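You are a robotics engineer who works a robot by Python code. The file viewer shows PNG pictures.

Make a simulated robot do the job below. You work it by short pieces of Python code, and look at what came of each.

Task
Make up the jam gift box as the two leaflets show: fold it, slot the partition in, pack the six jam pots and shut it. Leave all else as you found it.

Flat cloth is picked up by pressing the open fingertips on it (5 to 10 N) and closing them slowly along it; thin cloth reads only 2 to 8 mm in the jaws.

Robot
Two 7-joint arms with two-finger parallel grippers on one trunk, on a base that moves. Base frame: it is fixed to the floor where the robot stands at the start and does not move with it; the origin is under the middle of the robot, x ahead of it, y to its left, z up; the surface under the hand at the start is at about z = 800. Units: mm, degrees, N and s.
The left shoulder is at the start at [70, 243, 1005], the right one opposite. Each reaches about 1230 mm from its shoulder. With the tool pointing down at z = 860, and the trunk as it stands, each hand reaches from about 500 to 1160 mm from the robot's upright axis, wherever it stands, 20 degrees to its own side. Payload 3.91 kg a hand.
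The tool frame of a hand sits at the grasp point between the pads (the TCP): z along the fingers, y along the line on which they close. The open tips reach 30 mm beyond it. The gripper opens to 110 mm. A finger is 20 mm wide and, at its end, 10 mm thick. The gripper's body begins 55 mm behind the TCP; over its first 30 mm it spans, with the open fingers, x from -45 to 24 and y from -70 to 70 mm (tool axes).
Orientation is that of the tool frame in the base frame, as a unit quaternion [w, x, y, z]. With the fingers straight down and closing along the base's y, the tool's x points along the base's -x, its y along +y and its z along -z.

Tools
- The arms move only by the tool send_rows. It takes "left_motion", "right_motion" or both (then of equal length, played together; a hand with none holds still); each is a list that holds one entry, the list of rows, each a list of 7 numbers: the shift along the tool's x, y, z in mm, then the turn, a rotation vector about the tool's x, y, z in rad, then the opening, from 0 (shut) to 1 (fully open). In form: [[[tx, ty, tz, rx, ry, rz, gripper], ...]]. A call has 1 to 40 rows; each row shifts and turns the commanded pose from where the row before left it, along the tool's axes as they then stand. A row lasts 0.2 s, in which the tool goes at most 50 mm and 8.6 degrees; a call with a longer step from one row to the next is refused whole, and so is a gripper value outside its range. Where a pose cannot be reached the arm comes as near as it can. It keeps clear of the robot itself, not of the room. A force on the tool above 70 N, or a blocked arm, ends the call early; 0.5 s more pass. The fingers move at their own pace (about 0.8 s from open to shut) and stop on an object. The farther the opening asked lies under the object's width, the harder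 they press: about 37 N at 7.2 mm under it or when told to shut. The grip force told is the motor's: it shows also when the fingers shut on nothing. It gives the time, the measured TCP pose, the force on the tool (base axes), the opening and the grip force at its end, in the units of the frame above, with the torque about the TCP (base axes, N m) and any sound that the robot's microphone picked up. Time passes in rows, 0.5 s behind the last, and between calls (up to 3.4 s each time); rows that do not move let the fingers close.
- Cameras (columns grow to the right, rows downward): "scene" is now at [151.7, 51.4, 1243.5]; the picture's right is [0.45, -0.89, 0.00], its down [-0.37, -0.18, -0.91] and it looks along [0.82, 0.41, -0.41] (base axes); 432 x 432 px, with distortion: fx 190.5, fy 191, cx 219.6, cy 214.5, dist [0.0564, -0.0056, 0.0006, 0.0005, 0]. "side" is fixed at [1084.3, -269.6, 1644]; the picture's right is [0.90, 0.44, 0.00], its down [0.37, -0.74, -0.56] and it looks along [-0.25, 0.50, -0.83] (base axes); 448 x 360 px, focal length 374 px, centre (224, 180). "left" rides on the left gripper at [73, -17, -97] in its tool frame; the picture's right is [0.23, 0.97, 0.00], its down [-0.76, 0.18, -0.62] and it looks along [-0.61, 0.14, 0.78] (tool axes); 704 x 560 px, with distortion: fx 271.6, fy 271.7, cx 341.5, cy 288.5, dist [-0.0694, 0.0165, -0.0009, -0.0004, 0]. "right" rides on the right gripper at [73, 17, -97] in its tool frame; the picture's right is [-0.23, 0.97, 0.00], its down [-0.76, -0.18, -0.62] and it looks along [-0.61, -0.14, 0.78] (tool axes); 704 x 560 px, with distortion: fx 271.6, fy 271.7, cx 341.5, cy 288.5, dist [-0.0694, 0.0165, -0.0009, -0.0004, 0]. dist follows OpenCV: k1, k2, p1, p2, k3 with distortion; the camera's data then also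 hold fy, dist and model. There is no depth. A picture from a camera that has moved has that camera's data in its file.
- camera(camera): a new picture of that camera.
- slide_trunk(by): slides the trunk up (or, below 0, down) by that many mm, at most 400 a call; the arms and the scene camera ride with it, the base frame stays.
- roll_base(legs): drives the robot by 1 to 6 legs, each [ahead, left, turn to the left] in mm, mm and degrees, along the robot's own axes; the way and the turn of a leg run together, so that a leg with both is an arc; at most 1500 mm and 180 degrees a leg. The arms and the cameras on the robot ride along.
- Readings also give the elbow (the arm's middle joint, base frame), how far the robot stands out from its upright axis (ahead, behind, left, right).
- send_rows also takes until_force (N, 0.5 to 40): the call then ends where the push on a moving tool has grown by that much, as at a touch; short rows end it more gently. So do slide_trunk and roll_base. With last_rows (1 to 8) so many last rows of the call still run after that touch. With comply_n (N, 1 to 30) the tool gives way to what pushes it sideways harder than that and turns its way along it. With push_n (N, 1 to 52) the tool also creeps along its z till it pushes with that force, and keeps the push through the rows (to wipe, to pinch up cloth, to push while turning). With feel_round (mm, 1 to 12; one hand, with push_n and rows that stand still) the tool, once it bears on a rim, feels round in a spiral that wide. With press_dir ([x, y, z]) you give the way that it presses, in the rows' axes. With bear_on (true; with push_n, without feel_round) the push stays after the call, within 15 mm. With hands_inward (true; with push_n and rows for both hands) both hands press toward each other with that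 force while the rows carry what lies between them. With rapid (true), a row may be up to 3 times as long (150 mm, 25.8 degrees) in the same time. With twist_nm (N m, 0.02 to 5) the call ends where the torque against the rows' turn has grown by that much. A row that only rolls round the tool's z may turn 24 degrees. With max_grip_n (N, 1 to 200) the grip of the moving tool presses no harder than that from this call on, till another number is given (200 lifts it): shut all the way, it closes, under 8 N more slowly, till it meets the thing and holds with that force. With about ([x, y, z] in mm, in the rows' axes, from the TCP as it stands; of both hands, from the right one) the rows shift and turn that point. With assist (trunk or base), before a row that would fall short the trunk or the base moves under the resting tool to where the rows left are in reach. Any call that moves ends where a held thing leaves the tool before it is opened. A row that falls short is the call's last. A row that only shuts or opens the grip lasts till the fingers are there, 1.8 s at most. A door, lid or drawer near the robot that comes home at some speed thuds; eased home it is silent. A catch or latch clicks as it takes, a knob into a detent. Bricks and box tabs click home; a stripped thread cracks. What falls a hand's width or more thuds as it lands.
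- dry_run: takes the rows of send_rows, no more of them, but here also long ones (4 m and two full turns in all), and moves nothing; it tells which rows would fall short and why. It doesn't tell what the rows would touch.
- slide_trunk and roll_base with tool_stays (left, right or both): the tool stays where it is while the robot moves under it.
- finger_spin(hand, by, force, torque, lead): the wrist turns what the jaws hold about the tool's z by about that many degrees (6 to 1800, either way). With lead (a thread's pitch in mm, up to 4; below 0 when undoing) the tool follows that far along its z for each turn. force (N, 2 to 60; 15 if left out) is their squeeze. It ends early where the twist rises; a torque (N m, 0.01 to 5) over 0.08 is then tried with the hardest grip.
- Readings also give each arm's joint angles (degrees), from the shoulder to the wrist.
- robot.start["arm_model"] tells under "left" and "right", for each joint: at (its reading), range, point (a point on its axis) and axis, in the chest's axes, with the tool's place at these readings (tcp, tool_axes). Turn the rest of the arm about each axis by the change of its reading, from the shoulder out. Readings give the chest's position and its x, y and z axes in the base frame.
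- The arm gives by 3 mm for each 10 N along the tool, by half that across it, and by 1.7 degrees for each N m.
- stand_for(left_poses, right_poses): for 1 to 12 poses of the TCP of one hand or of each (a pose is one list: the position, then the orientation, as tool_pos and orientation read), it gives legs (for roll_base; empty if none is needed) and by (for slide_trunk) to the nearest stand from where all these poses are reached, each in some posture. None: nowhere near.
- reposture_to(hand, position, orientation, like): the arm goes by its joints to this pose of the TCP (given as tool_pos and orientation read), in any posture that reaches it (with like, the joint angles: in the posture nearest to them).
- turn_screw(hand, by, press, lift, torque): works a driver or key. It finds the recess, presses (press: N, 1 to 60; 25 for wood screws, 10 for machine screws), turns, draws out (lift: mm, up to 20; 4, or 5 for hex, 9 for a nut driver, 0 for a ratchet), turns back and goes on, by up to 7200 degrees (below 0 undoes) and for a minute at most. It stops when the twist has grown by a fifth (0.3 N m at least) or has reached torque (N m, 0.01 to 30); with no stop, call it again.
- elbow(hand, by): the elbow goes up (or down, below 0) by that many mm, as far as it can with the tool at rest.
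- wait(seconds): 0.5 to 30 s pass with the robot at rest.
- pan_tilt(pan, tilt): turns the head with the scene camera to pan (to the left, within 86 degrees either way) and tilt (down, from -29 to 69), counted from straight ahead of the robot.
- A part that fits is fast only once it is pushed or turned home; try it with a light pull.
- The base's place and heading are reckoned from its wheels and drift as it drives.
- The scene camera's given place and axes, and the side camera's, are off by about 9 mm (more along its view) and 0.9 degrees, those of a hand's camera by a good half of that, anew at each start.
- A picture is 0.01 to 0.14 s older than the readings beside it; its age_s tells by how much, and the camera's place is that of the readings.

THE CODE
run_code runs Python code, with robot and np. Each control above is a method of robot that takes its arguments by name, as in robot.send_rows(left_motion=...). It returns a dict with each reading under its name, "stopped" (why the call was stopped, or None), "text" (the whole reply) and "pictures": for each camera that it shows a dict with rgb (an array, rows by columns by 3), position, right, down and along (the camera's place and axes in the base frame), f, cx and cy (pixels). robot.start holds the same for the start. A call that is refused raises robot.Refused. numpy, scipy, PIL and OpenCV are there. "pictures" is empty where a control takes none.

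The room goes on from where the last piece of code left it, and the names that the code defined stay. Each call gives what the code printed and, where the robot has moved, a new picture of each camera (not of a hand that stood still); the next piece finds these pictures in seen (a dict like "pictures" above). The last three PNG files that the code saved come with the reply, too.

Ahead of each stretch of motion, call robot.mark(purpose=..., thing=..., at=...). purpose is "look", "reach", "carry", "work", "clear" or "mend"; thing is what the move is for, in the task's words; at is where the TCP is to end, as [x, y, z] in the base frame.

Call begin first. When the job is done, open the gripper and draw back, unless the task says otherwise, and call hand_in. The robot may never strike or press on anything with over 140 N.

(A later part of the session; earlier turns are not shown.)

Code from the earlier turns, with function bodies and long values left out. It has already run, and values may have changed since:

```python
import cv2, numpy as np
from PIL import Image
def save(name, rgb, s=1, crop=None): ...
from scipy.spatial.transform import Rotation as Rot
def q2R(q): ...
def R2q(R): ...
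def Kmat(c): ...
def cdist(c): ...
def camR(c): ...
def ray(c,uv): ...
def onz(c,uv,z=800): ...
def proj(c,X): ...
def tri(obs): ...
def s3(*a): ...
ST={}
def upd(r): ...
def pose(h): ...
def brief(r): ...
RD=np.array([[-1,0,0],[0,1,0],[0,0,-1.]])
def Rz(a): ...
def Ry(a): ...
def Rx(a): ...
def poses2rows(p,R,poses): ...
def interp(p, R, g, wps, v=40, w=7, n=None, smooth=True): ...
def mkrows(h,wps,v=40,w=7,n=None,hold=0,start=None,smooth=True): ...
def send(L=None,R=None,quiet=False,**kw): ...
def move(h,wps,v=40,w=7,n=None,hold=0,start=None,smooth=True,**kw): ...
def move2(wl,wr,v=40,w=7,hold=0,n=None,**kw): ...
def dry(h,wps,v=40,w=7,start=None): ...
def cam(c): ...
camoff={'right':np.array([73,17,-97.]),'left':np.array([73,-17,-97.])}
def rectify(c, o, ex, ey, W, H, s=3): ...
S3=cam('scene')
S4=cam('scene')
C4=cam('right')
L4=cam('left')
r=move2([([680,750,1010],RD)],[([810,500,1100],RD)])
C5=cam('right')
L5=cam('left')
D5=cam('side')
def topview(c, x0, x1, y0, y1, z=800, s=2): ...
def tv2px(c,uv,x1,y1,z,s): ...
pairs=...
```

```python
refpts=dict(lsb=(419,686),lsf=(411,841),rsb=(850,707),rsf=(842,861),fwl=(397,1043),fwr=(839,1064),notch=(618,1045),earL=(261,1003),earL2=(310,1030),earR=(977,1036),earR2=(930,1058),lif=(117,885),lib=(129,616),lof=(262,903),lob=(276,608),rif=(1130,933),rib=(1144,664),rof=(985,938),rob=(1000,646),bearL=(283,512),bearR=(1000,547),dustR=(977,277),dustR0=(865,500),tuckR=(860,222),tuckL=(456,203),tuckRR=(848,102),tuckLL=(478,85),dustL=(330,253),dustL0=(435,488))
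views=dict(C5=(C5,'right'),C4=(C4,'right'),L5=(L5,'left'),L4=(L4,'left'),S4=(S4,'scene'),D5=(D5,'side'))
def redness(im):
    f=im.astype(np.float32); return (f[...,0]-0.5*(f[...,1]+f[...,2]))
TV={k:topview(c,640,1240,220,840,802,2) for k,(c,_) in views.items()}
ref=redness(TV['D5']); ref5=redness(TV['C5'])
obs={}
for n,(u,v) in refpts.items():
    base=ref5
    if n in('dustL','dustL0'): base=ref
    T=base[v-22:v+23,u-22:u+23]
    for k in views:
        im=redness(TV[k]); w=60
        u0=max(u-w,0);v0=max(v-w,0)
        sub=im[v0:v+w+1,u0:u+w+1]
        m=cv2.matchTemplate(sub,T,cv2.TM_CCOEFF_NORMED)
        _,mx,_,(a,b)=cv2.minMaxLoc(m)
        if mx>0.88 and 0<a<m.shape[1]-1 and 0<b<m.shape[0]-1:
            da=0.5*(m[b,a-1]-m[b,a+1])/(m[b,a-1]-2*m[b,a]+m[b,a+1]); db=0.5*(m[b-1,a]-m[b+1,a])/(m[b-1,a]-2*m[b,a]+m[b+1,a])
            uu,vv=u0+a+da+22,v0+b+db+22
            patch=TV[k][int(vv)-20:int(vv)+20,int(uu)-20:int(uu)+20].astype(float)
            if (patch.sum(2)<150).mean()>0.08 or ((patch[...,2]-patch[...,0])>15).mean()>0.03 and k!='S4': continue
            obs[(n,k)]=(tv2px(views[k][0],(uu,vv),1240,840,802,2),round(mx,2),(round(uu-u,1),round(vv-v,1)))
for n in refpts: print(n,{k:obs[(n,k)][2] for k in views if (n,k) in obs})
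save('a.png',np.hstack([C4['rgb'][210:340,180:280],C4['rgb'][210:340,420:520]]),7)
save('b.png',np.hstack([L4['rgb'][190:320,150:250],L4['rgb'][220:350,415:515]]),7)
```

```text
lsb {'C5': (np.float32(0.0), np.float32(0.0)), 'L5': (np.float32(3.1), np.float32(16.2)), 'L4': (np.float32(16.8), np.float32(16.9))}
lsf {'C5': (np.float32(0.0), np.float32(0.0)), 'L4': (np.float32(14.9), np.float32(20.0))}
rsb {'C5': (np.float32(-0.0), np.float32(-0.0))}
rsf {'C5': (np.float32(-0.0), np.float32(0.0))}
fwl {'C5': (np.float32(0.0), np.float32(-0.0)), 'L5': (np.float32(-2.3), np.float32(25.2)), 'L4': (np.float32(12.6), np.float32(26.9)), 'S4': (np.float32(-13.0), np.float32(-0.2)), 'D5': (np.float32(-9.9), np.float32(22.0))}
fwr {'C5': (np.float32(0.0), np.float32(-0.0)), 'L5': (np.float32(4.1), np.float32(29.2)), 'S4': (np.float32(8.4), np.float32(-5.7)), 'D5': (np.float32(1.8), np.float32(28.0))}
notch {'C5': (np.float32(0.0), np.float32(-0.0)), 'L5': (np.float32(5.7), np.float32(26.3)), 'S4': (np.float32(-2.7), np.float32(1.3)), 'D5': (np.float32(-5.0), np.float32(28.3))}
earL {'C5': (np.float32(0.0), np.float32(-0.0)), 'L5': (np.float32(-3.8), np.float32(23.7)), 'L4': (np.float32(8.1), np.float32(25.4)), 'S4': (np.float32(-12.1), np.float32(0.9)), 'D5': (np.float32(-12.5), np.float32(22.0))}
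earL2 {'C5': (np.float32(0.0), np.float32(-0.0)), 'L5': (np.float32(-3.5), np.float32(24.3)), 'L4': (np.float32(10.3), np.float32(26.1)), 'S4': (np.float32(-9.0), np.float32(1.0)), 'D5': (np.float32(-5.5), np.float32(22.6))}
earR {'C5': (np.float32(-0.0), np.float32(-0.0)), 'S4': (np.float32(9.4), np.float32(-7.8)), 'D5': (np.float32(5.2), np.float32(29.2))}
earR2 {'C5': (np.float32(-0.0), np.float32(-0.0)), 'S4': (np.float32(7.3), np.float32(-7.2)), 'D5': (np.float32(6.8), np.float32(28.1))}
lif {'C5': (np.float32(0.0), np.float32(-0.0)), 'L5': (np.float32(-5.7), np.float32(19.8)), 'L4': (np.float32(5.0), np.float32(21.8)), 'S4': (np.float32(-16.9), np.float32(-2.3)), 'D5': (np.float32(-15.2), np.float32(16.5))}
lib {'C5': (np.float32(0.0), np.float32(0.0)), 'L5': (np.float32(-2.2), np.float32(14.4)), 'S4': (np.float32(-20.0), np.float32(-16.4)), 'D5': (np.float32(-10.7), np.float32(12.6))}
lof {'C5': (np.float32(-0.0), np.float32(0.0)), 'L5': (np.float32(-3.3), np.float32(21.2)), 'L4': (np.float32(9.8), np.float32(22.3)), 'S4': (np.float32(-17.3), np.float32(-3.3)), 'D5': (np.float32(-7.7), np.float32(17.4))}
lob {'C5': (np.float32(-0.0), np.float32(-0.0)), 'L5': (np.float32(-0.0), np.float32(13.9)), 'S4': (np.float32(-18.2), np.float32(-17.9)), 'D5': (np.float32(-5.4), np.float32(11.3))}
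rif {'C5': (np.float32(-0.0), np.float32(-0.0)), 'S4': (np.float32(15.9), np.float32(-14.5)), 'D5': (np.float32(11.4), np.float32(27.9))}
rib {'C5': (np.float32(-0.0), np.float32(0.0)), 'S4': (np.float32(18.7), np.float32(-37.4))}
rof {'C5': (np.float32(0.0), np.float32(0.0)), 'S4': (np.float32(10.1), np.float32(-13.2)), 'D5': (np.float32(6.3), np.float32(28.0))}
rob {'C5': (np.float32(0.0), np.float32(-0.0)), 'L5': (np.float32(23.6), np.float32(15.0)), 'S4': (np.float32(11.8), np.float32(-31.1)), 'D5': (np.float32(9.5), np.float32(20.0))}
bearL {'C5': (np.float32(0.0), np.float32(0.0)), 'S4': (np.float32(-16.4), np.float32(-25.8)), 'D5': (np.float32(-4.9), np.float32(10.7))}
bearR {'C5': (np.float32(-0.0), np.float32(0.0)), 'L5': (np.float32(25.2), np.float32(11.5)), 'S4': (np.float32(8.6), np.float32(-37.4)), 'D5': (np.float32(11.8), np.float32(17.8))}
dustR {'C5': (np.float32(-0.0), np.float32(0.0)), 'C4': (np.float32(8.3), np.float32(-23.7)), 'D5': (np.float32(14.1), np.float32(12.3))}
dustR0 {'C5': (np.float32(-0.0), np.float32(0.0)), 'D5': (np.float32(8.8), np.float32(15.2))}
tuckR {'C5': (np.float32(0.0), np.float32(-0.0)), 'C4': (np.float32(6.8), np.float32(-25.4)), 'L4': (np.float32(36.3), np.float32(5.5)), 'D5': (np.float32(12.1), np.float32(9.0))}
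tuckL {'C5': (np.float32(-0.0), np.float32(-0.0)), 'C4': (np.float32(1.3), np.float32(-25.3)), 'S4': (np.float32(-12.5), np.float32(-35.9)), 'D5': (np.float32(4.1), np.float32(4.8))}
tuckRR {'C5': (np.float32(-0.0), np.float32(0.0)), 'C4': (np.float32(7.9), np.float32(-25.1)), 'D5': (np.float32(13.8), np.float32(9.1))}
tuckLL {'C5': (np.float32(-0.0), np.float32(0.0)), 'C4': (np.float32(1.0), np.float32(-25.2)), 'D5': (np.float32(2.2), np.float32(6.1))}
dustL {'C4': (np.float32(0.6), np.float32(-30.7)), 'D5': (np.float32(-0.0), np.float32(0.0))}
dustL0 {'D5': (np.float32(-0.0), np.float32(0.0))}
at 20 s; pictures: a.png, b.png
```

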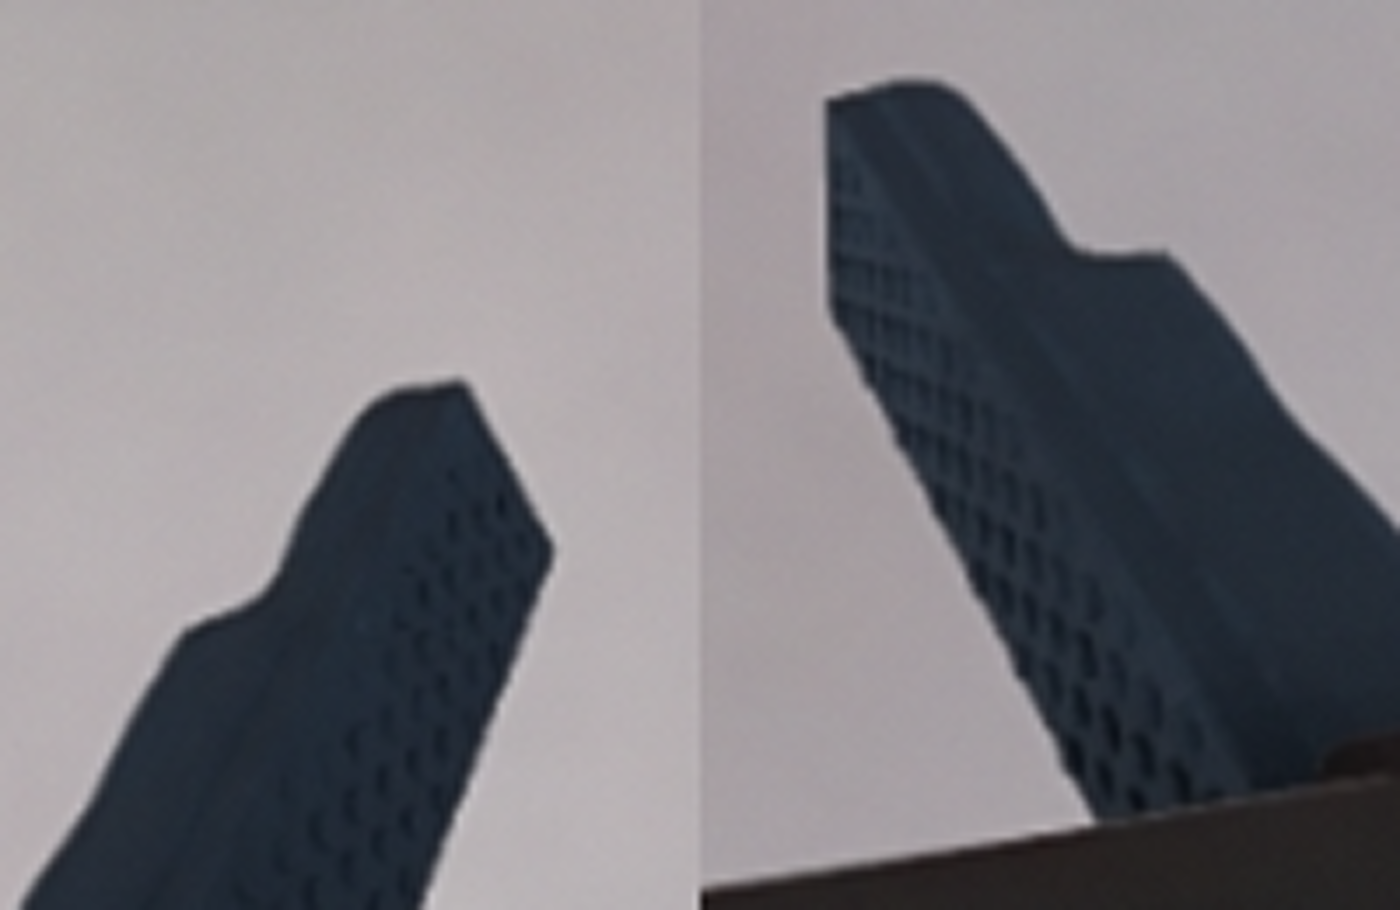

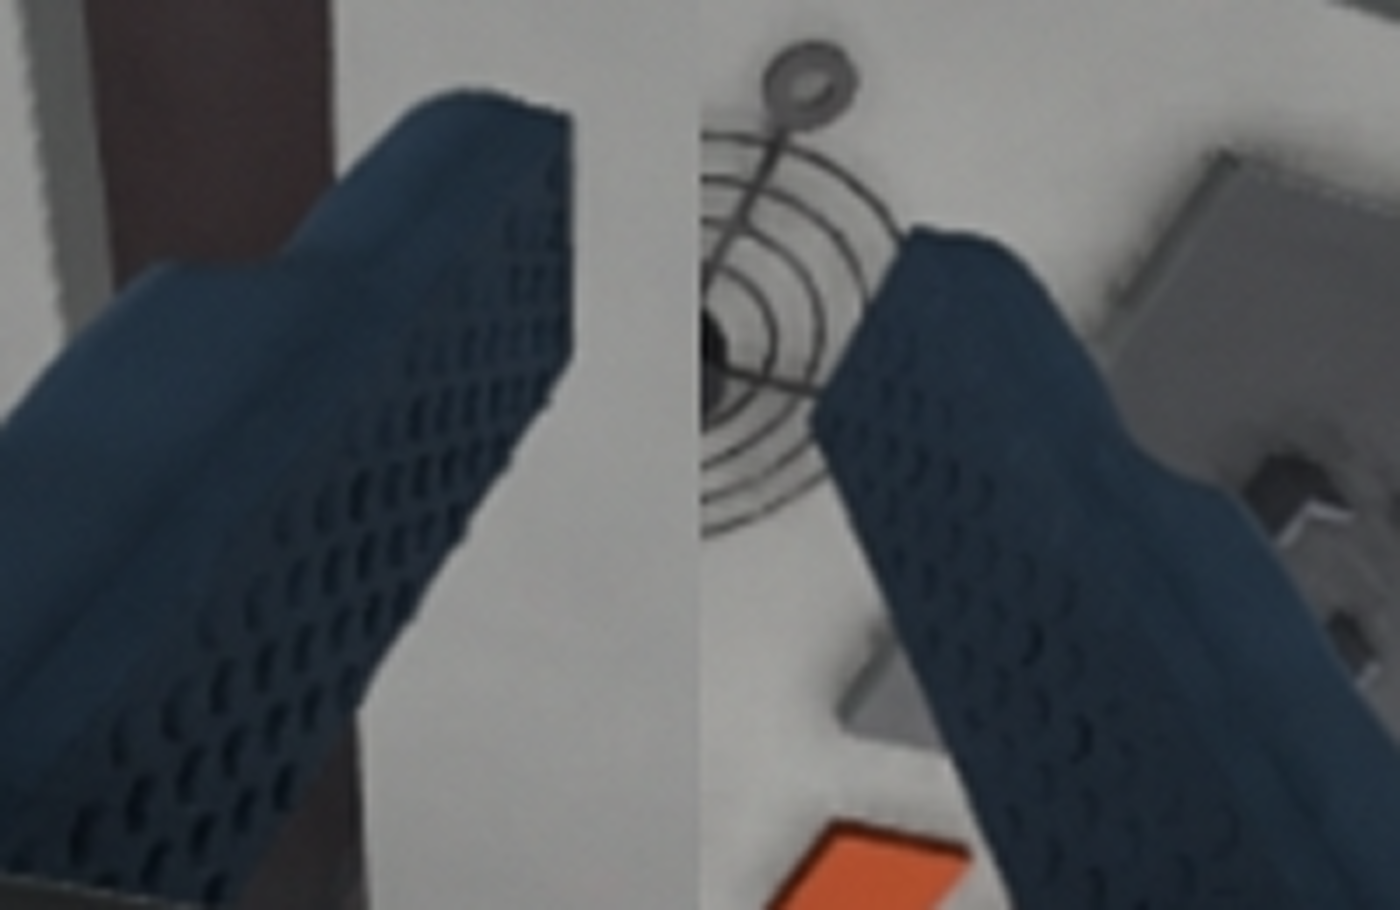

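```python
from scipy.optimize import least_squares
def incam(c,h):
    p,R=pose(h); return R.T@(np.array(c['position'])-p), R.T@camR(c)
NOM={'right':incam(C5,'right'),'left':incam(L5,'left')}
print(NOM)
def corr(c,d):
    R=camR(c); c2=dict(c); c2['position']=np.array(c['position'])+R@d[:3]
    R2=R@Rot.from_rotvec(np.radians(d[3:])).as_matrix()
    c2['right'],c2['down'],c2['along']=R2[:,0],R2[:,1],R2[:,2]; return c2
def toolcam(h):
    c=dict(C5); c['position']=NOM[h][0]; R=NOM[h][1]; c['right'],c['down'],c['along']=R[:,0],R[:,1],R[:,2]; return c
tips={'right':[(245.7,263.7),(258.9,288.0),(437.4,224.0),(438.0,253.9)],'left':[(231.4,205.9),(231.7,240.3),(444.9,251.7),(430.3,278.9)]}
for h in tips: print(proj(toolcam(h),[[10,-55,30],[-10,-55,30],[10,55,30],[-10,55,30]]))
names=[n for n in refpts if sum((n,k) in obs for k in views)>=2]
cams=['right','left','scene','side']
X0=np.array([[1240-refpts[n][1]/2,840-refpts[n][0]/2,802] for n in names])
wv=dict(C5=1.5,C4=1.2,L5=1.5,L4=1.0,S4=0.8,D5=1.5)
def res(x,zs=3.):
    D={k:x[6*i:6*i+6] for i,k in enumerate(cams)}; hw,tz,z0=x[24:27]; X=x[27:].reshape(-1,3)
    out=[]
    for k,(c,cn) in views.items():
        idx=[i for i,n in enumerate(names) if (n,k) in obs]
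        uv=proj(corr(c,D[cn]),X[idx]); out.append(((uv-np.array([obs[(names[i],k)][0] for i in idx]))*wv[k]).ravel())
    for h in tips:
        out.append(((proj(corr(toolcam(h),D[h]),[[hw,-55,tz],[-hw,-55,tz],[hw,55,tz],[-hw,55,tz]])-tips[h])*1.5).ravel())
    for k in cams:
        s=(4,0.5) if k in tips else (9,0.9)
        out.append(D[k][:3]/s[0]); out.append(D[k][3:]/s[1])
    out.append([(hw-10)/1,(tz-30)/0.5,(z0-802)/4]); out.append((X[:,2]-z0)/zs)
    return np.concatenate(out)
x0=np.r_[np.zeros(24),10,30,802,X0.ravel()]
sol=least_squares(res,x0,loss='soft_l1')
np.set_printoptions(precision=2,suppress=True)
print(sol.cost,sol.x[:24].reshape(4,6),sol.x[24:27])
for n,X in zip(names,sol.x[27:].reshape(-1,3)): print(n,X)
CAL={k:sol.x[6*i:6*i+6] for i,k in enumerate(cams)}
print(np.round(res(sol.x),1))
```

```text
{'right': (array([ 73.7,  16.3, -97.1]), array([[-0.2, -0.8, -0.6],
       [ 1. , -0.2, -0.1],
       [-0. , -0.6,  0.8]])), 'left': (array([ 71.6, -18.7, -97.5]), array([[ 0.2, -0.8, -0.6],
       [ 1. ,  0.2,  0.1],
       [-0. , -0.6,  0.8]]))}
[[241.2 255.9]
 [256.1 283.9]
 [446.2 213.1]
 [446.1 247.5]]
[[241.  208.8]
 [240.6 243.7]
 [446.2 253.1]
 [430.8 281.3]]
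17.865478795728514 [[ 1.54 -2.03 -9.85  0.17 -0.17  0.13]
 [ 0.57 -0.14  5.   -0.35  0.69  0.1 ]
 [-0.43  2.43  1.53 -0.65 -0.03  0.81]
 [ 9.46  2.96 -2.78 -0.04 -0.17 -0.33]] [  9.39  29.55 797.85]
lsb [892.63 635.67 798.58]
lsf [813.51 640.24 798.33]
fwl [710.07 648.1  798.14]
fwr [699.14 423.18 794.36]
notch [708.67 534.77 798.04]
earL [730.61 717.1  798.75]
earL2 [716.76 692.19 798.49]
earR [712.53 350.16 797.59]
earR2 [701.29 374.04 796.87]
lif [791.29 790.28 799.16]
lib [929.05 783.67 798.89]
lof [781.91 716.46 798.52]
lob [933.5  708.9  798.13]
rif [765.22 271.08 797.09]
rib [902.97 264.3  798.09]
rof [762.8  345.95 797.7 ]
rob [913.15 338.05 797.05]
bearL [982.61 705.38 797.72]
bearR [963.97 337.63 797.13]
dustR [1103.05  348.81  797.07]
dustR0 [988.12 406.83 797.15]
tuckR [1131.5   408.59  796.99]
tuckL [1142.19  615.82  797.02]
tuckRR [1192.17  414.47  797.27]
tuckLL [1200.92  604.35  798.13]
dustL [1119.73  678.87  799.06]
[-0.1 -0.1 -0.1 -0.   0.1  0.   3.7  0.4  0.2  0.1 -0.3 -0.2 -0.3 -0.1
  0.  -0.  -0.   0.1 -0.2 -0.1 -0.1  0.2 -0.3 -0.1 -0.1  0.4 -0.   0.
  0.   0.1 -0.  -0.   0.4  0.2  0.1  0.2  0.2  0.3  0.1  0.6  0.1  0.2
 -0.   0.6 -0.2  0.8 -0.2  0.4  0.   0.6 -0.2 -0.7 -0.3 -1.   0.3 -0.9
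  0.1 -0.7  0.1 -0.8 -0.1 -0.3 -0.  -0.1 -0.2 -0.  -0.6 -0.5 -0.1 -0.3
  0.2  0.2 -0.  -0.   0.   0.1  0.2 -0.1 -0.   0.1  0.2 -0.2 -0.2 -0.1
 -0.1 -0.2  0.2  0.4  0.1  0.   0.4  0.1  0.1  0.2  0.3  0.1  0.4  0.5
  0.5  0.3  0.3  0.9  0.3 -0.1 -0.8  0.3 -0.1 -0.4 -0.1 -0.1 -0.3 -0.1
  0.1 -0.1  0.2  0.1 -0.1 -0.1 -0.   0.1  0.3 -0.1  0.1  0.   0.1 -0.1
 -0.   0.4  0.1 -0.  -0.1  0.2 -0.1  0.3  0.2  0.2 -0.1 -0.2 -0.5 -0.
  0.7  0.5  0.4  0.3 -0.2  0.1  0.3 -0.7  0.  -0.   0.  -0.3 -0.6  0.
 -0.3  0.1 -0.4 -0.5 -0.4 -0.2  0.  -0.1  0.2 -0.  -0.   0.  -0.2  0.1
  0.  -0.2  0.3  0.1 -0.2 -0.1 -0.1  0.1  0.1  0.2  0.2 -0.   0.1  0.4
  0.5  0.3  0.2 -0.1 -0.1  0.2 -0.1 -0.1 -0.  -0.4  0.4 -0.2  0.2 -0.3
 -0.1  0.2 -0.7  0.5  0.4 -0.5 -2.5  0.3 -0.3  0.3  0.1 -0.   1.2 -0.7
  1.4  0.2 -0.   0.3  0.2 -0.7 -0.   0.9  1.1  0.3 -0.3 -0.  -0.2 -0.4
 -0.6 -0.9 -1.   0.2  0.2  0.1 -1.2  0.1  0.3  0.2 -0.1 -0.3  0.4  0.3
  0.2  0.1 -0.3  0.1 -0.  -0.3 -0.  -0.2 -0.3 -0.2 -0.3 -0.3 -0.2  0.1
  0.4]
at 20 s; pictures: none, as the robot has not moved
```

```python
def incam0(h):
    c=robot.start['pictures'][h]; p=np.array(robot.start[h+'_tool_pos']); R=q2R(robot.start[h+'_orientation'])
    return R.T@(np.array(c['position'])-p), R.T@camR(c)
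print([incam0(h) for h in('right','left')])
for h in('right','left'):
    NOM[h]=(camoff[h].copy(),incam0(h)[1])
del obs[('fwr','C5')]
sol=least_squares(res,x0,loss='soft_l1')
print(sol.cost,sol.x[:24].reshape(4,6),sol.x[24:27])
CAL={k:sol.x[6*i:6*i+6] for i,k in enumerate(cams)}
PT=dict(zip(names,sol.x[27:].reshape(-1,3)))
def camc(n):
    return corr(cam(n),CAL[n])
def cur(h):
    c=cam(h); R=camR(c)@NOM[h][1].T; return np.array(c['position'])-R@NOM[h][0],R
for h in('left','right'): print(cur(h),pose(h))
BC=np.mean([PT[k] for k in('lif','lib','rif','rib')],0); d=PT['lif']+PT['lib']-PT['rif']-PT['rib']; BA=np.degrees(np.arctan2(-d[0],d[1])); print(BC,BA)
BOX={'c':np.array([BC[0],BC[1],796.5]),'a':BA}
def B(u,v,z): return BOX['c']+Rz(BOX['a'])@np.array([u,v,z],float)
def Binv(X): return (np.array(X)-BOX['c'])@Rz(BOX['a'])
def BR(R): return Rz(BOX['a'])@R
for n in names: print(n,Binv(PT[n]))
```

```text
[(array([ 72.19,  14.81, -96.99]), array([[-0.23, -0.76, -0.61],
       [ 0.97, -0.18, -0.14],
       [ 0.  , -0.62,  0.78]])), (array([ 72.46, -16.84, -97.71]), array([[ 0.23, -0.76, -0.61],
       [ 0.97,  0.18,  0.14],
       [ 0.  , -0.63,  0.78]]))]
16.368346261451702 [[  1.52  -3.12 -10.4    0.01  -0.29   0.12]
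 [ -0.75   0.88   5.18  -0.21   0.65   0.07]
 [ -0.25   2.12   2.51  -0.63   0.03   0.82]
 [ 10.66   1.4   -3.83  -0.1   -0.27  -0.23]] [  9.4   29.5  798.83]
(array([ 680.14,  748.81, 1010.41]), array([[-1.  ,  0.  , -0.01],
       [ 0.  ,  1.  ,  0.  ],
       [ 0.01, -0.  , -1.  ]])) (array([ 679.1,  750.2, 1010.1]), array([[-1.  ,  0.01, -0.  ],
       [ 0.01,  1.  , -0.  ],
       [ 0.  , -0.  , -1.  ]]))
(array([ 808.85,  498.8 , 1099.31]), array([[-1., -0.,  0.],
       [-0.,  1.,  0.],
       [-0.,  0., -1.]])) (array([ 809.7,  499.1, 1099.4]), array([[-1.,  0.,  0.],
       [ 0.,  1.,  0.],
       [-0.,  0., -1.]]))
[846.74 526.24 799.18] -2.9238341193391464
lsb [ 39.9  110.43   2.96]
lsf [-39.25 110.98   2.7 ]
fwl [-142.55  113.52    2.87]
fwr [-141.95 -110.24    0.09]
notch [-138.27    0.71    3.08]
earL [-125.54  183.25    3.23]
earL2 [-138.08  157.74    3.06]
earR [-125.42 -183.02    2.15]
earR2 [-137.8  -159.77    1.43]
lif [-68.78 259.23   3.37]
lib [ 68.78 259.64   3.07]
lof [-74.45 185.23   2.97]
lob [ 76.97 185.42   2.39]
rif [ -68.93 -259.36    1.68]
rib [  68.93 -259.52    2.6 ]
rof [ -75.09 -184.77    2.25]
rob [  75.58 -185.18    1.56]
bearL [126.23 184.45   1.94]
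bearR [ 126.37 -183.11    1.51]
dustR [ 264.69 -165.21    1.67]
dustR0 [ 146.86 -112.98    1.6 ]
tuckR [ 290.16 -104.07    1.32]
tuckL [290.34 103.13   1.36]
tuckRR [350.37 -95.29   1.89]
tuckLL [349.51  94.6    2.55]
dustL [264.96 164.66   3.62]
at 20 s; pictures: none, as the robot has not moved
```

```python
YL=Rz(-90)@RD; YR=Rz(90)@RD
def at(pt,R,off): return np.array(pt,float)-R@np.array(off,float)
RL=BR(Ry(-1.8)@YL); RR=BR(Rx(10)@YR)
print(RR[:,2],RL[:,2])
pL=at(B(-149,70,25),RL,[0,-55,30]); pR=at(B(25,-62,22),RR,[0,0,30])
wl=[(pL+[0,10,60],RL,1.0),(pL,RL,1.0)]; wr=[(pR+[0,-5,70],RR,0.55),(pR,RR,0.55)]
n=max(len(mkrows('left',wl)),len(mkrows('right',wr)))
print(robot.dry_run(left_motion=[mkrows('left',wl,n=n)],right_motion=[mkrows('right',wr,n=n)])['text'])
robot.mark(purpose='reach',thing='front wall of the box',at=pL.tolist())
r=move2(wl,wr)
print(pL,pR)
L6=camc('left'); C6=camc('right')
def topB(c,u0,u1,v0,v1,z=1.5,s=3):
    return rectify(c,B(u1,v1,z),Rz(BOX['a'])@[0,-1,0],Rz(BOX['a'])@[-1,0,0],v1-v0,u1-u0,s)
def grid(im,u0,u1,v0,v1,s,step=50):
    im=im.copy()
    for u in range(int(np.ceil(u0/step))*step,int(u1),step):
        for v in range(int(np.ceil(v0/step))*step,int(v1),step):
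            x,y=int(round((v1-v)*s)),int(round((u1-u)*s)); cv2.drawMarker(im,(x,y),(0,255,255),cv2.MARKER_CROSS,9,1)
            cv2.putText(im,'%d,%d'%(u,v),(x+3,y-4),0,0.35,(0,255,255),1)
    return im
def tv(name,c,u0,u1,v0,v1,z=1.5,s=3,step=50): Image.fromarray(grid(topB(c,u0,u1,v0,v1,z,s),u0,u1,v0,v1,s,step)).save(name)
tv('a.png',L6,-190,60,-130,170,1.5,4); tv('b.png',C6,-160,160,-160,160,1.5,3.5)
```

```text
[ 0.01  0.17 -0.98] [ 0.03 -0.   -1.  ]
left hand would fall short: row 11, 12, 13, 14, 15, 16, 17 (row 11: joint 1, 2 at its end (1 is at the shoulder); short by 14.0 mm and 6.0 degrees; another posture of the arm reaches the last pose; with assist the robot looks for a place from which the rows are in reach)
t=23.1 stopped=None
 left p=[730.7, 658.1, 947.0] z=[0.023, 0.007, -1.0] y=[0.881, 0.473, 0.024] F=[0.5, 0.7, 0.3] M=[-0.04, 0.0, 0.02] open=109.8 gf=0.2 J=[-65.9, 146.4, 54.9, 123.8, 93.9, -62.0, 21.9] el=[621.0, 1092.2, 1373.6]
 right p=[854.6, 465.5, 961.4] z=[0.028, 0.133, -0.991] y=[-0.915, 0.403, 0.028] F=[0.0, -0.1, -0.2] M=[0.01, -0.02, 0.0] open=72.5 gf=0.1 J=[87.0, 42.1, -91.2, 109.1, 87.8, -79.8, 0.6] el=[608.8, -5.2, 1179.8]
 # left hand out of reach, approached as far as the arm can: row 11 (row 11: joint 1, 2 at its end (1 is at the shoulder); short by 15.0 mm and 7.0 degrees)
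 # left joints allow a turn about the tool's z of: [190.0, -150.0]
 # right joints allow a turn about the tool's z of: [170.0, -170.0]
[755.47 600.99 853.21] [868.28 457.84 848.04]
at 23 s; pictures: scene, right, left, side, a.png, b.png
```

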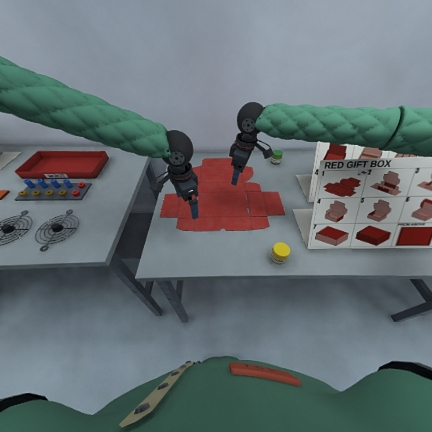

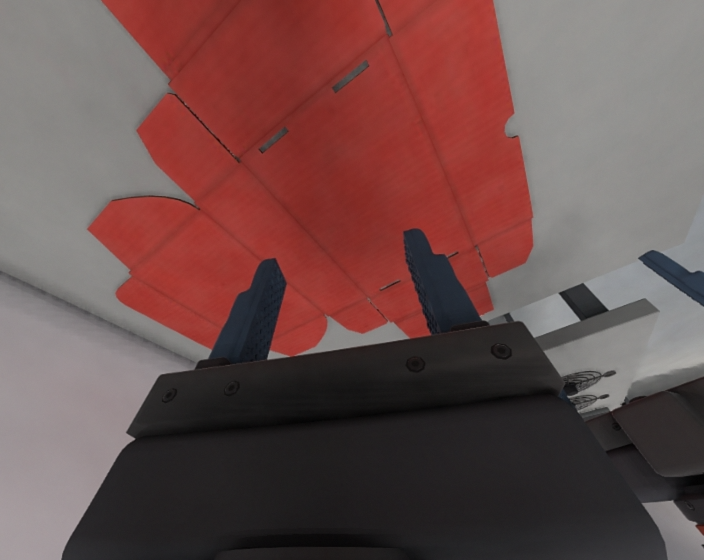

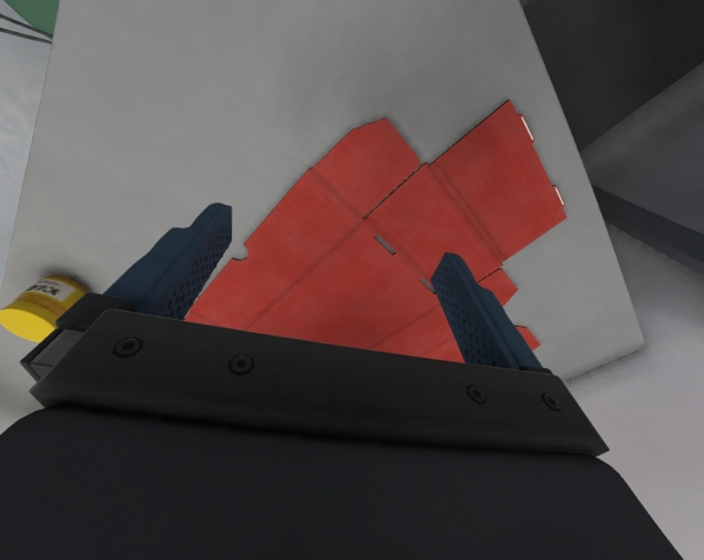

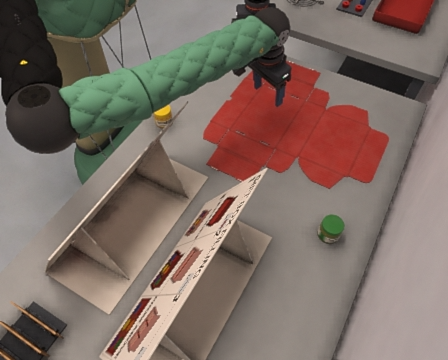

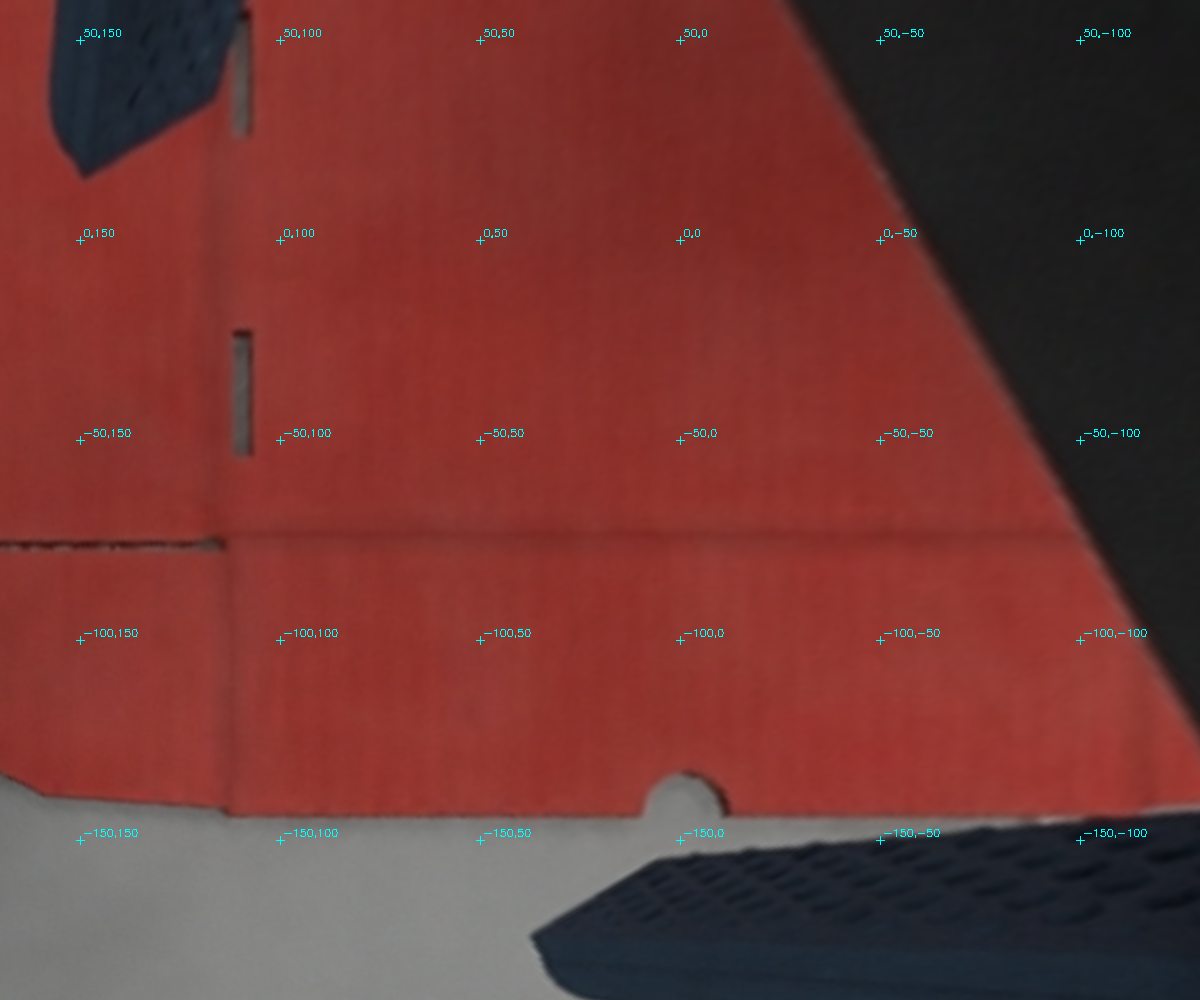

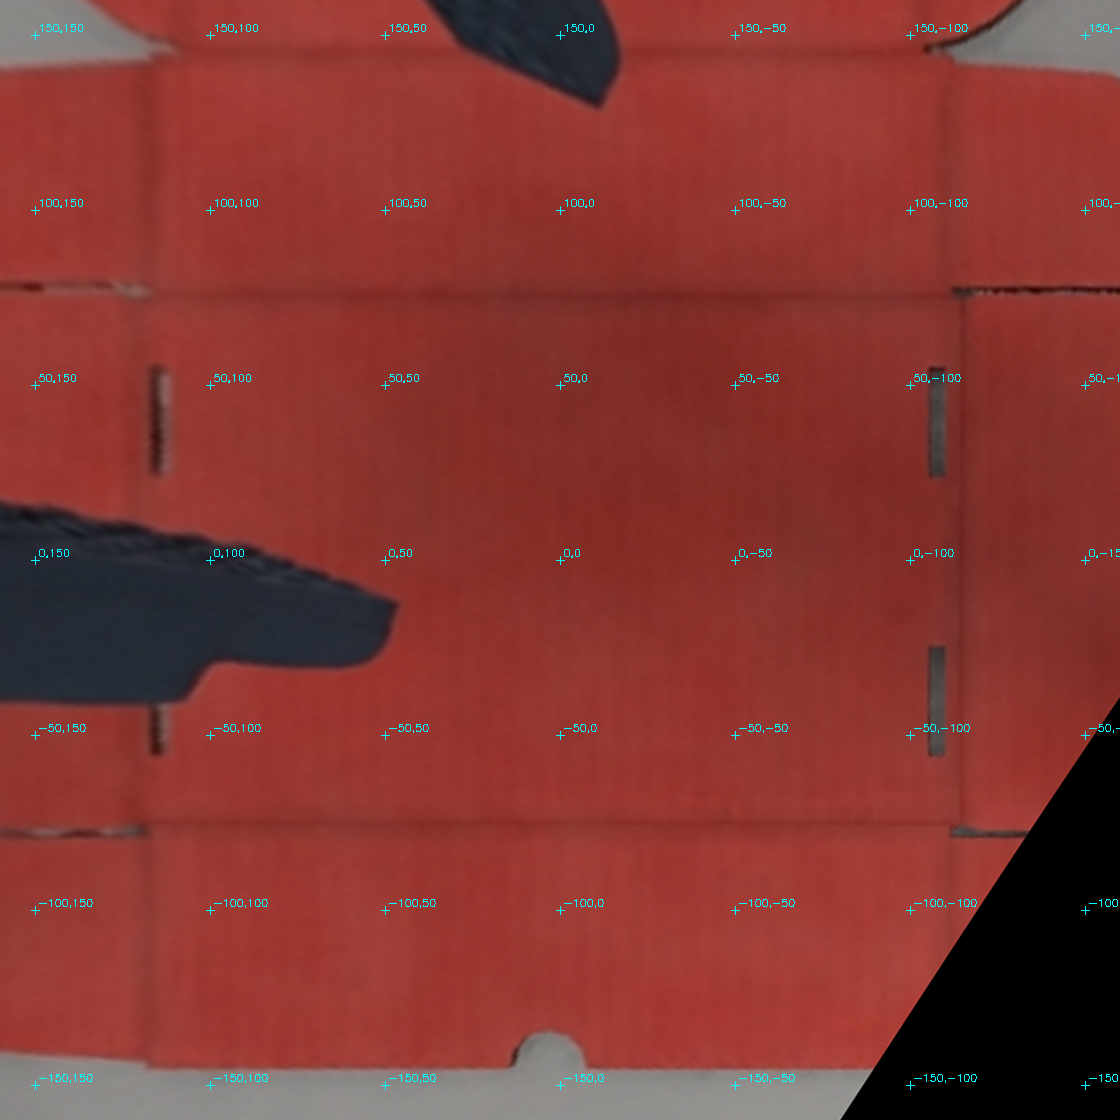

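```python
AM=robot.start['arm_model']
def chest(): return np.array(ST['chest position']), np.array(ST['chest axes']).T
def fk(h,q,ch=None):
    m=AM[h]; R=np.eye(3); t=np.zeros(3); pts=[]
    for i in range(7):
        a=np.array(m['axis'][i],float); a/=np.linalg.norm(a); p=np.array(m['point'][i],float)
        pts.append(R@p+t)
        Ri=Rot.from_rotvec(a*np.radians(q[i]-m['at'][i])).as_matrix()
        t=R@(p-Ri@p)+t; R=R@Ri
    c,A=chest() if ch is None else ch
    return c+A@(R@np.array(m['tcp'])+t), A@R@np.array(m['tool_axes']).T, c+np.array(pts)@A.T
for h in('left','right'):
    p,R,pts=fk(h,ST[h+'_joint angles']); print(p,pose(h)[0],pts[3],ST[h+'_elbow'],np.degrees(Rot.from_matrix(R.T@pose(h)[1]).magnitude()))
def ik(h,p,R,q0,wq=0.02,ch=None):
    rg=np.array(AM[h]['range']); q0=np.array(q0,float)
    def f(q):
        a,b,_=fk(h,q,ch); return np.r_[a-p,np.degrees(Rot.from_matrix(b.T@R).as_rotvec())*3,(q-q0)*wq]
    s=least_squares(f,np.clip(q0,rg[:,0]+1,rg[:,1]-1),bounds=(rg[:,0],rg[:,1])); return s.x,np.linalg.norm(s.fun[:6])
pT=np.array([740,720,1000.])
for q0 in ([90,40,-90,120,90,-80,0],[90,40,-90,120,90,-80,170],[90,40,-90,120,90,-80,-170],[60,50,-60,120,90,-80,0]):
    q,e=ik('left',pT,RL,q0); print(q,e,fk('left',q)[2][3])
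q,e=ik('left',pT,RL,[90,40,-90,120,90,-80,0])
qc=np.array(ST['left_joint angles'])
for s in np.linspace(0,1,9):
    a,b,pts=fk('left',qc+(q-qc)*s); print(a,b[:,2],pts[3])
```

```text
[726.67 653.88 953.26] [730.7 658.1 947. ] [ 628.99 1084.49 1377.34] [621.0, 1092.2, 1373.6] 0.45924107943659764
[850.96 461.72 969.28] [854.6 465.5 961.4] [ 614.16   -8.63 1178.29] [608.8, -5.2, 1179.8] 0.5254473494336983
[ 91.78  48.91 -93.79 124.64  87.73 -86.52 -16.9 ] 0.002531424983451632 [ 576.9 1194.8 1216. ]
[ 16.45 -23.    -4.59 132.43 142.6  115.    66.53] 92.29691701645763 [365.78 600.3  738.74]
[ 89.64  48.98 -91.31 124.64  87.07 -88.03 -16.98] 0.0240742276202004 [ 576.58 1195.24 1203.26]
[  71.22   46.92  -69.88  124.64   81.01 -101.35  -18.36] 0.0039507181209782125 [ 571.15 1183.25 1091.41]
[726.67 653.88 953.26] [ 0.03  0.01 -1.  ] [ 628.99 1084.49 1377.34]
[ 772.49  860.4  1025.07] [ 0.13  0.18 -0.97] [ 498.61 1183.01 1457.27]
[ 744.65 1024.66 1069.36] [ 0.14  0.22 -0.97] [ 358.49 1263.8  1457.19]
[ 694.83 1113.45 1055.16] [ 0.12  0.14 -0.98] [ 253.1  1320.95 1385.61]
[ 672.03 1115.06 1002.97] [ 0.11 -0.03 -0.99] [ 215.14 1350.34 1274.55]
[ 687.74 1041.64  957.16] [ 0.08 -0.19 -0.98] [ 254.04 1350.33 1168.88]
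[718.59 924.71 946.6 ] [ 0.03 -0.27 -0.96] [ 352.94 1321.92 1110.85]
[737.22 804.99 967.5 ] [-0.01 -0.21 -0.98] [ 475.14 1268.43 1126.05]
[ 740.  720. 1000.] [ 0.03 -0.   -1.  ] [ 576.9 1194.8 1216. ]
at 23 s; pictures: none, as the robot has not moved
```

```python
pT=np.array([748,640,950.])
q,e=ik('left',pT,RL,[90,45,-92,120,88,-85,-17]); print(q,e)
robot.mark(purpose='mend',thing='left arm posture, on the way to the front wall',at=pT.tolist())
try:
    r=upd(robot.reposture_to(hand='left',position=pT.tolist(),orientation=[float(x) for x in R2q(RL)],like=[float(x) for x in q])); brief(r)
except robot.Refused as ex: print('refused',ex)
```

```text
[ 87.62  39.5  -94.83 120.69  83.26 -84.88 -11.08] 0.0014844312412869666
refused it found no way there; nothing moved
at 23 s; pictures: scene, side
```

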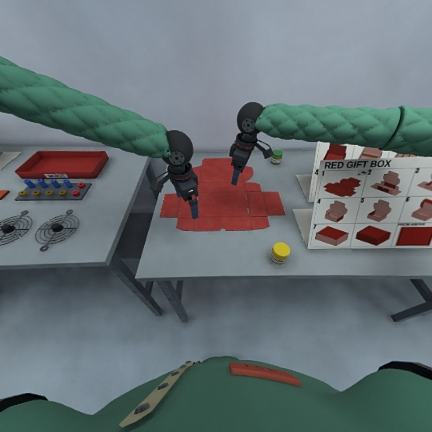

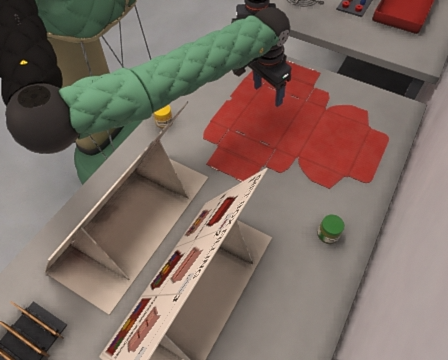

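```python
qc=np.array(ST['left_joint angles']); qm=0.5*(qc+q)
pm,Rm,_=fk('left',qm); print(pm,Rm[:,2],qm)
pm=pm+[0,-20,50]
qm2,e=ik('left',pm,Rm,qm); print(qm2,e)
for a,b in((qc,qm2),(qm2,q)):
    for s in np.linspace(0,1,5): print(fk('left',a+(b-a)*s)[0])
try:
    r=upd(robot.reposture_to(hand='left',position=pm.tolist(),orientation=[float(x) for x in R2q(Rm)],like=[float(x) for x in qm2])); brief(r)
    r=upd(robot.reposture_to(hand='left',position=pT.tolist(),orientation=[float(x) for x in R2q(RL)],like=[float(x) for x in q])); brief(r)
except robot.Refused as ex: print('refused',ex)
```

```text
[ 681.48 1110.75  957.34] [ 0.1  -0.08 -0.99] [ 10.86  92.95 -19.96 122.24  88.58 -73.44   5.41]
[ 14.16  90.97 -15.97 124.06  90.44 -80.62   7.72] 0.0036690292381465445
[726.67 653.88 953.26]
[ 773.03  868.51 1033.85]
[ 740.81 1032.06 1077.9 ]
[ 693.26 1109.34 1058.34]
[ 681.48 1090.75 1007.34]
[ 681.48 1090.75 1007.34]
[ 708.01 1001.41  948.23]
[739.92 866.58 928.16]
[751.73 731.9  936.66]
[748. 640. 950.]
t=29.9 stopped=None
 left p=[681.2, 1091.6, 1006.7] z=[0.098, -0.08, -0.992] y=[0.441, 0.897, -0.029] F=[0.2, -0.9, 0.2] M=[-0.02, -0.01, -0.02] open=109.8 gf=0.0 J=[15.5, 91.0, -16.0, 125.0, 90.7, -81.6, 8.8] el=[222.3, 1358.8, 1209.7]
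 right p=[855.7, 465.6, 961.6] z=[0.028, 0.133, -0.991] y=[-0.915, 0.402, 0.028] F=[-0.2, 0.0, -0.2] M=[0.04, -0.01, 0.0] open=72.5 gf=0.2 J=[87.6, 42.2, -91.9, 108.8, 88.4, -79.4, 0.2] el=[607.3, -3.2, 1183.3]
t=35.2 stopped=None
 left p=[746.4, 638.6, 951.3] z=[0.033, 0.001, -0.999] y=[0.998, -0.051, 0.032] F=[-0.2, -0.4, 0.1] M=[0.02, -0.04, -0.02] open=109.8 gf=0.1 J=[87.6, 39.1, -93.1, 121.5, 83.6, -86.9, -10.0] el=[629.8, 1126.6, 1175.8]
 right p=[854.6, 464.8, 963.0] z=[0.03, 0.134, -0.991] y=[-0.914, 0.406, 0.027] F=[-1.0, 0.4, 0.6] M=[-0.02, 0.03, 0.0] open=72.5 gf=0.1 J=[88.1, 42.2, -91.8, 109.2, 88.7, -79.7, 0.6] el=[607.3, -3.2, 1183.3]
at 35 s; pictures: scene, left, side
```

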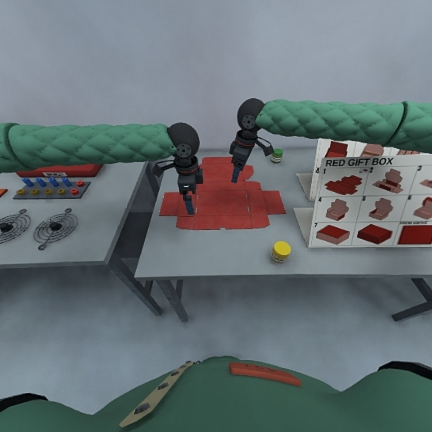

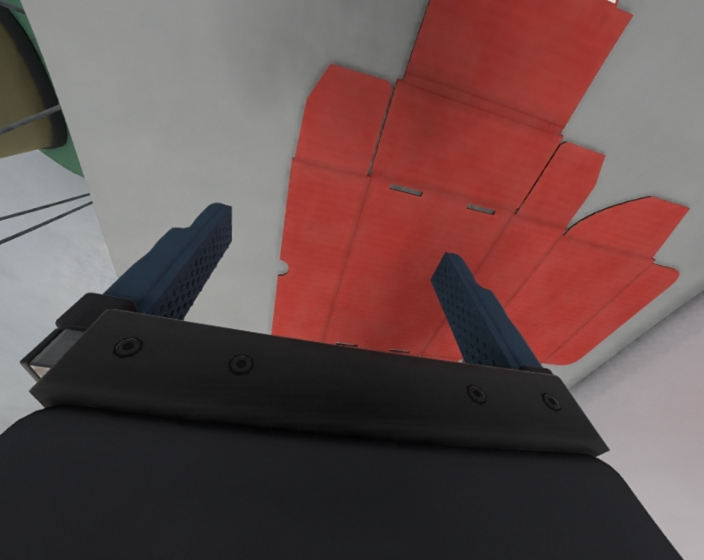

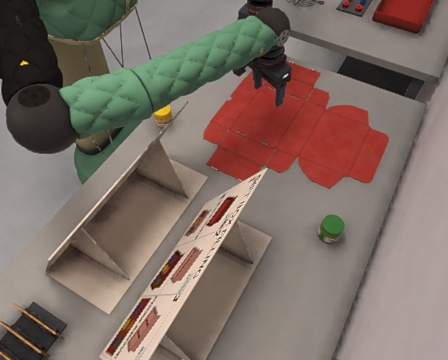

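```python
LEAF=[(np.array([748,232,1071.]),np.array([727,-190,1071.])),(np.array([975,150,1071.]),np.array([953,-272,1071.]))]
LEAFS=[]
for (a,b),dx in zip(LEAF,(148,150)):
    for s in np.linspace(0,1,22):
        for t in np.linspace(0,1,14): LEAFS.append(a+(b-a)*s+t*np.array([-dx,7,-270]))
LEAFS=np.array(LEAFS)
def segd(P,a,b):
    t=np.clip((P-a)@(b-a)/((b-a)@(b-a)),0,1); return np.linalg.norm(P-a-t[:,None]*(b-a),axis=1).min()
def clear(h,q,ch=None):
    p,R,pts=fk(h,q,ch)
    return dict(upper=round(segd(LEAFS,pts[2],pts[3])-65),fore=round(min(segd(LEAFS,pts[3],pts[4]),segd(LEAFS,pts[4],pts[5]))-52),hand=round(segd(LEAFS,pts[5],p-R[:,2]*55)-75))
c0,A0=chest(); print(c0)
for dz in(0,100,200,250):
    ch=(c0+[0,0,dz],A0)
    for tgt,Rt in ((pR-[0,0,20],RR),(B(0,-230,30),BR(RD)),(B(0,-140,90),BR(Rx(40)@RD))):
        q,e=ik('right',tgt,Rt,ST['right_joint angles'],ch=ch); print(dz,q,round(e,1),fk('right',q,ch)[2][3],clear('right',q,ch))
```

```text
[ 128.  575. 1196.]
0 [ 79.95  40.61 -96.22 102.91  83.5  -70.38 -24.68] 0.0 [ 615.57    2.83 1112.91] {'upper': 61, 'fore': -46, 'hand': 158}
0 [ 79.28  53.69 -95.87 108.3   78.93 -78.42  58.79] 0.0 [ 531.21  -86.77 1123.75] {'upper': 136, 'fore': -48, 'hand': 46}
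0 [ 75.24  56.81 -89.07 108.77 106.36 -50.81  43.56] 0.0 [ 504.38 -104.92 1109.84] {'upper': 152, 'fore': -46, 'hand': 24}
100 [ 74.61  38.5  -99.52  98.04  79.08 -64.21 -26.07] 0.0 [ 616.68   19.01 1168.47] {'upper': 90, 'fore': -33, 'hand': 158}
100 [ 72.11  51.32 -97.01 103.42  73.32 -72.64  58.1 ] 0.0 [ 535.53  -71.83 1175.69] {'upper': 158, 'fore': -45, 'hand': 46}
100 [ 68.36  54.54 -90.53 104.21 103.91 -45.86  38.59] 0.0 [ 507.4   -91.45 1165.46] {'upper': 177, 'fore': -50, 'hand': 24}
200 [  69.15   35.46 -102.1    91.05   75.96  -58.11  -28.25] 0.0 [ 616.78   43.06 1221.3 ] {'upper': 128, 'fore': -13, 'hand': 158}
200 [ 65.27  47.97 -97.66  96.47  68.85 -66.83  56.78] 0.0 [ 539.45  -49.54 1225.3 ] {'upper': 183, 'fore': -42, 'hand': 46}
200 [ 61.43  51.23 -90.92  97.58 103.26 -41.74  32.3 ] 0.0 [ 510.24  -70.71 1216.39] {'upper': 201, 'fore': -41, 'hand': 24}
250 [  66.35   33.57 -103.07   86.71   75.01  -55.1   -29.78] 0.0 [ 615.88   58.37 1246.46] {'upper': 149, 'fore': -2, 'hand': 158}
250 [ 62.01  45.91 -97.84  92.19  67.14 -63.87  55.79] 0.0 [ 541.01  -35.23 1249.33] {'upper': 198, 'fore': -38, 'hand': 46}
250 [ 57.9   49.19 -90.58  93.48 103.67 -40.13  28.52] 0.0 [ 510.7   -57.24 1239.7 ] {'upper': 214, 'fore': -37, 'hand': 24}
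at 35 s; pictures: none, as the robot has not moved
```

```python
def ike(h,p,R,q0,ez,ch=None):
    rg=np.array(AM[h]['range']); q0=np.array(q0,float)
    def f(q):
        a,b,pts=fk(h,q,ch); return np.r_[a-p,np.degrees(Rot.from_matrix(b.T@R).as_rotvec())*3,(pts[3][2]-ez)*0.1,(q-q0)*0.002]
    s=least_squares(f,np.clip(q0,rg[:,0]+1,rg[:,1]-1),bounds=(rg[:,0],rg[:,1])); return s.x,np.linalg.norm(s.fun[:6])
tg=((pR-[0,0,20],RR),(B(0,-230,30),BR(RD)),(B(0,-140,90),BR(Rx(40)@RD)),(B(330,0,30),BR(YR)))
for bx,by,hd,dz,up in((0,0,0,0,200),(0,0,0,150,200),(0,0,0,250,150),(0,200,0,0,0),(0,200,0,150,0),(0,200,0,150,150),(-60,250,-15,100,0),(0,350,-25,100,0),(0,350,-25,100,100),(0,350,0,100,0)):
    ch=(c0+[bx,by,dz],Rz(hd)@A0); out=[]
    for tgt,Rt in tg:
        q,e=ik('right',tgt,Rt,ST['right_joint angles'],ch=ch); ez=fk('right',q,ch)[2][3][2]
        q,e=ike('right',tgt,Rt,q,ez+up,ch)
        out.append((clear('right',q,ch)['fore'],round(e),np.round(fk('right',q,ch)[2][3]).tolist(),np.round(q[:3]).tolist()))
    print((bx,by,hd,dz,up),out)
```

```text
(0, 0, 0, 0, 200) [(43, 0, [658.0, 81.0, 1313.0], [107.0, 30.0, -135.0]), (-10, 0, [590.0, -14.0, 1324.0], [112.0, 41.0, -141.0]), (-11, 0, [561.0, -50.0, 1310.0], [112.0, 47.0, -138.0]), (130, 3, [731.0, 360.0, 1201.0], [94.0, -1.0, -147.0])]
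(0, 0, 0, 150, 200) [(87, 0, [698.0, 146.0, 1395.0], [99.0, 22.0, -144.0]), (8, 0, [645.0, 38.0, 1401.0], [101.0, 34.0, -146.0]), (6, 0, [614.0, -6.0, 1392.0], [101.0, 40.0, -142.0]), (172, 10, [704.0, 423.0, 1203.0], [71.0, -10.0, -4.0])]
(0, 0, 0, 250, 150) [(86, 0, [699.0, 147.0, 1396.0], [88.0, 22.0, -139.0]), (7, 0, [644.0, 36.0, 1399.0], [88.0, 35.0, -139.0]), (5, 0, [612.0, -7.0, 1390.0], [86.0, 41.0, -133.0]), (179, 35, [683.0, 419.0, 1239.0], [63.0, -9.0, -5.0])]
(0, 200, 0, 0, 0) [(-13, 0, [508.0, 94.0, 1130.0], [80.0, 57.0, -96.0]), (-45, 0, [424.0, 42.0, 1148.0], [80.0, 68.0, -97.0]), (-42, 0, [403.0, 33.0, 1139.0], [76.0, 70.0, -90.0]), (100, 0, [703.0, 376.0, 1110.0], [81.0, 20.0, -93.0])]
(0, 200, 0, 150, 0) [(8, 0, [526.0, 121.0, 1222.0], [71.0, 52.0, -100.0]), (-50, 0, [453.0, 65.0, 1243.0], [71.0, 62.0, -100.0]), (-50, 0, [424.0, 54.0, 1230.0], [65.0, 65.0, -90.0]), (203, 0, [703.0, 480.0, 1176.0], [72.0, 9.0, -92.0])]
(0, 200, 0, 150, 150) [(75, 0, [609.0, 186.0, 1372.0], [98.0, 41.0, -141.0]), (-8, 0, [545.0, 121.0, 1385.0], [102.0, 51.0, -147.0]), (-12, 0, [515.0, 96.0, 1380.0], [102.0, 55.0, -144.0]), (232, 4, [717.0, 480.0, 1229.0], [81.0, 7.0, -147.0])]
(-60, 250, -15, 100, 0) [(47, 0, [440.0, 205.0, 1159.0], [74.0, 32.0, -95.0]), (-30, 0, [385.0, 149.0, 1179.0], [76.0, 40.0, -97.0]), (-50, 0, [359.0, 144.0, 1137.0], [68.0, 42.0, -82.0]), (227, 74, [586.0, 542.0, 1154.0], [74.0, -8.0, -88.0])]
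(0, 350, -25, 100, 0) [(75, 0, [412.0, 270.0, 1155.0], [74.0, 29.0, -95.0]), (-11, 0, [365.0, 230.0, 1175.0], [76.0, 35.0, -97.0]), (-34, 0, [344.0, 231.0, 1131.0], [69.0, 36.0, -82.0]), (265, 71, [597.0, 597.0, 1154.0], [74.0, -12.0, -88.0])]
(0, 350, -25, 100, 100) [(83, 0, [451.0, 282.0, 1255.0], [88.0, 25.0, -119.0]), (-6, 0, [409.0, 245.0, 1275.0], [90.0, 31.0, -124.0]), (-34, 0, [375.0, 225.0, 1231.0], [84.0, 35.0, -110.0]), (285, 71, [599.0, 597.0, 1158.0], [71.0, -15.0, -10.0])]
(0, 350, 0, 100, 0) [(52, 0, [455.0, 214.0, 1207.0], [73.0, 63.0, -97.0]), (-19, 0, [396.0, 181.0, 1228.0], [74.0, 70.0, -100.0]), (-43, 0, [377.0, 175.0, 1217.0], [68.0, 72.0, -90.0]), (245, 0, [696.0, 546.0, 1153.0], [75.0, 18.0, -91.0])]
at 35 s; pictures: none, as the robot has not moved
```

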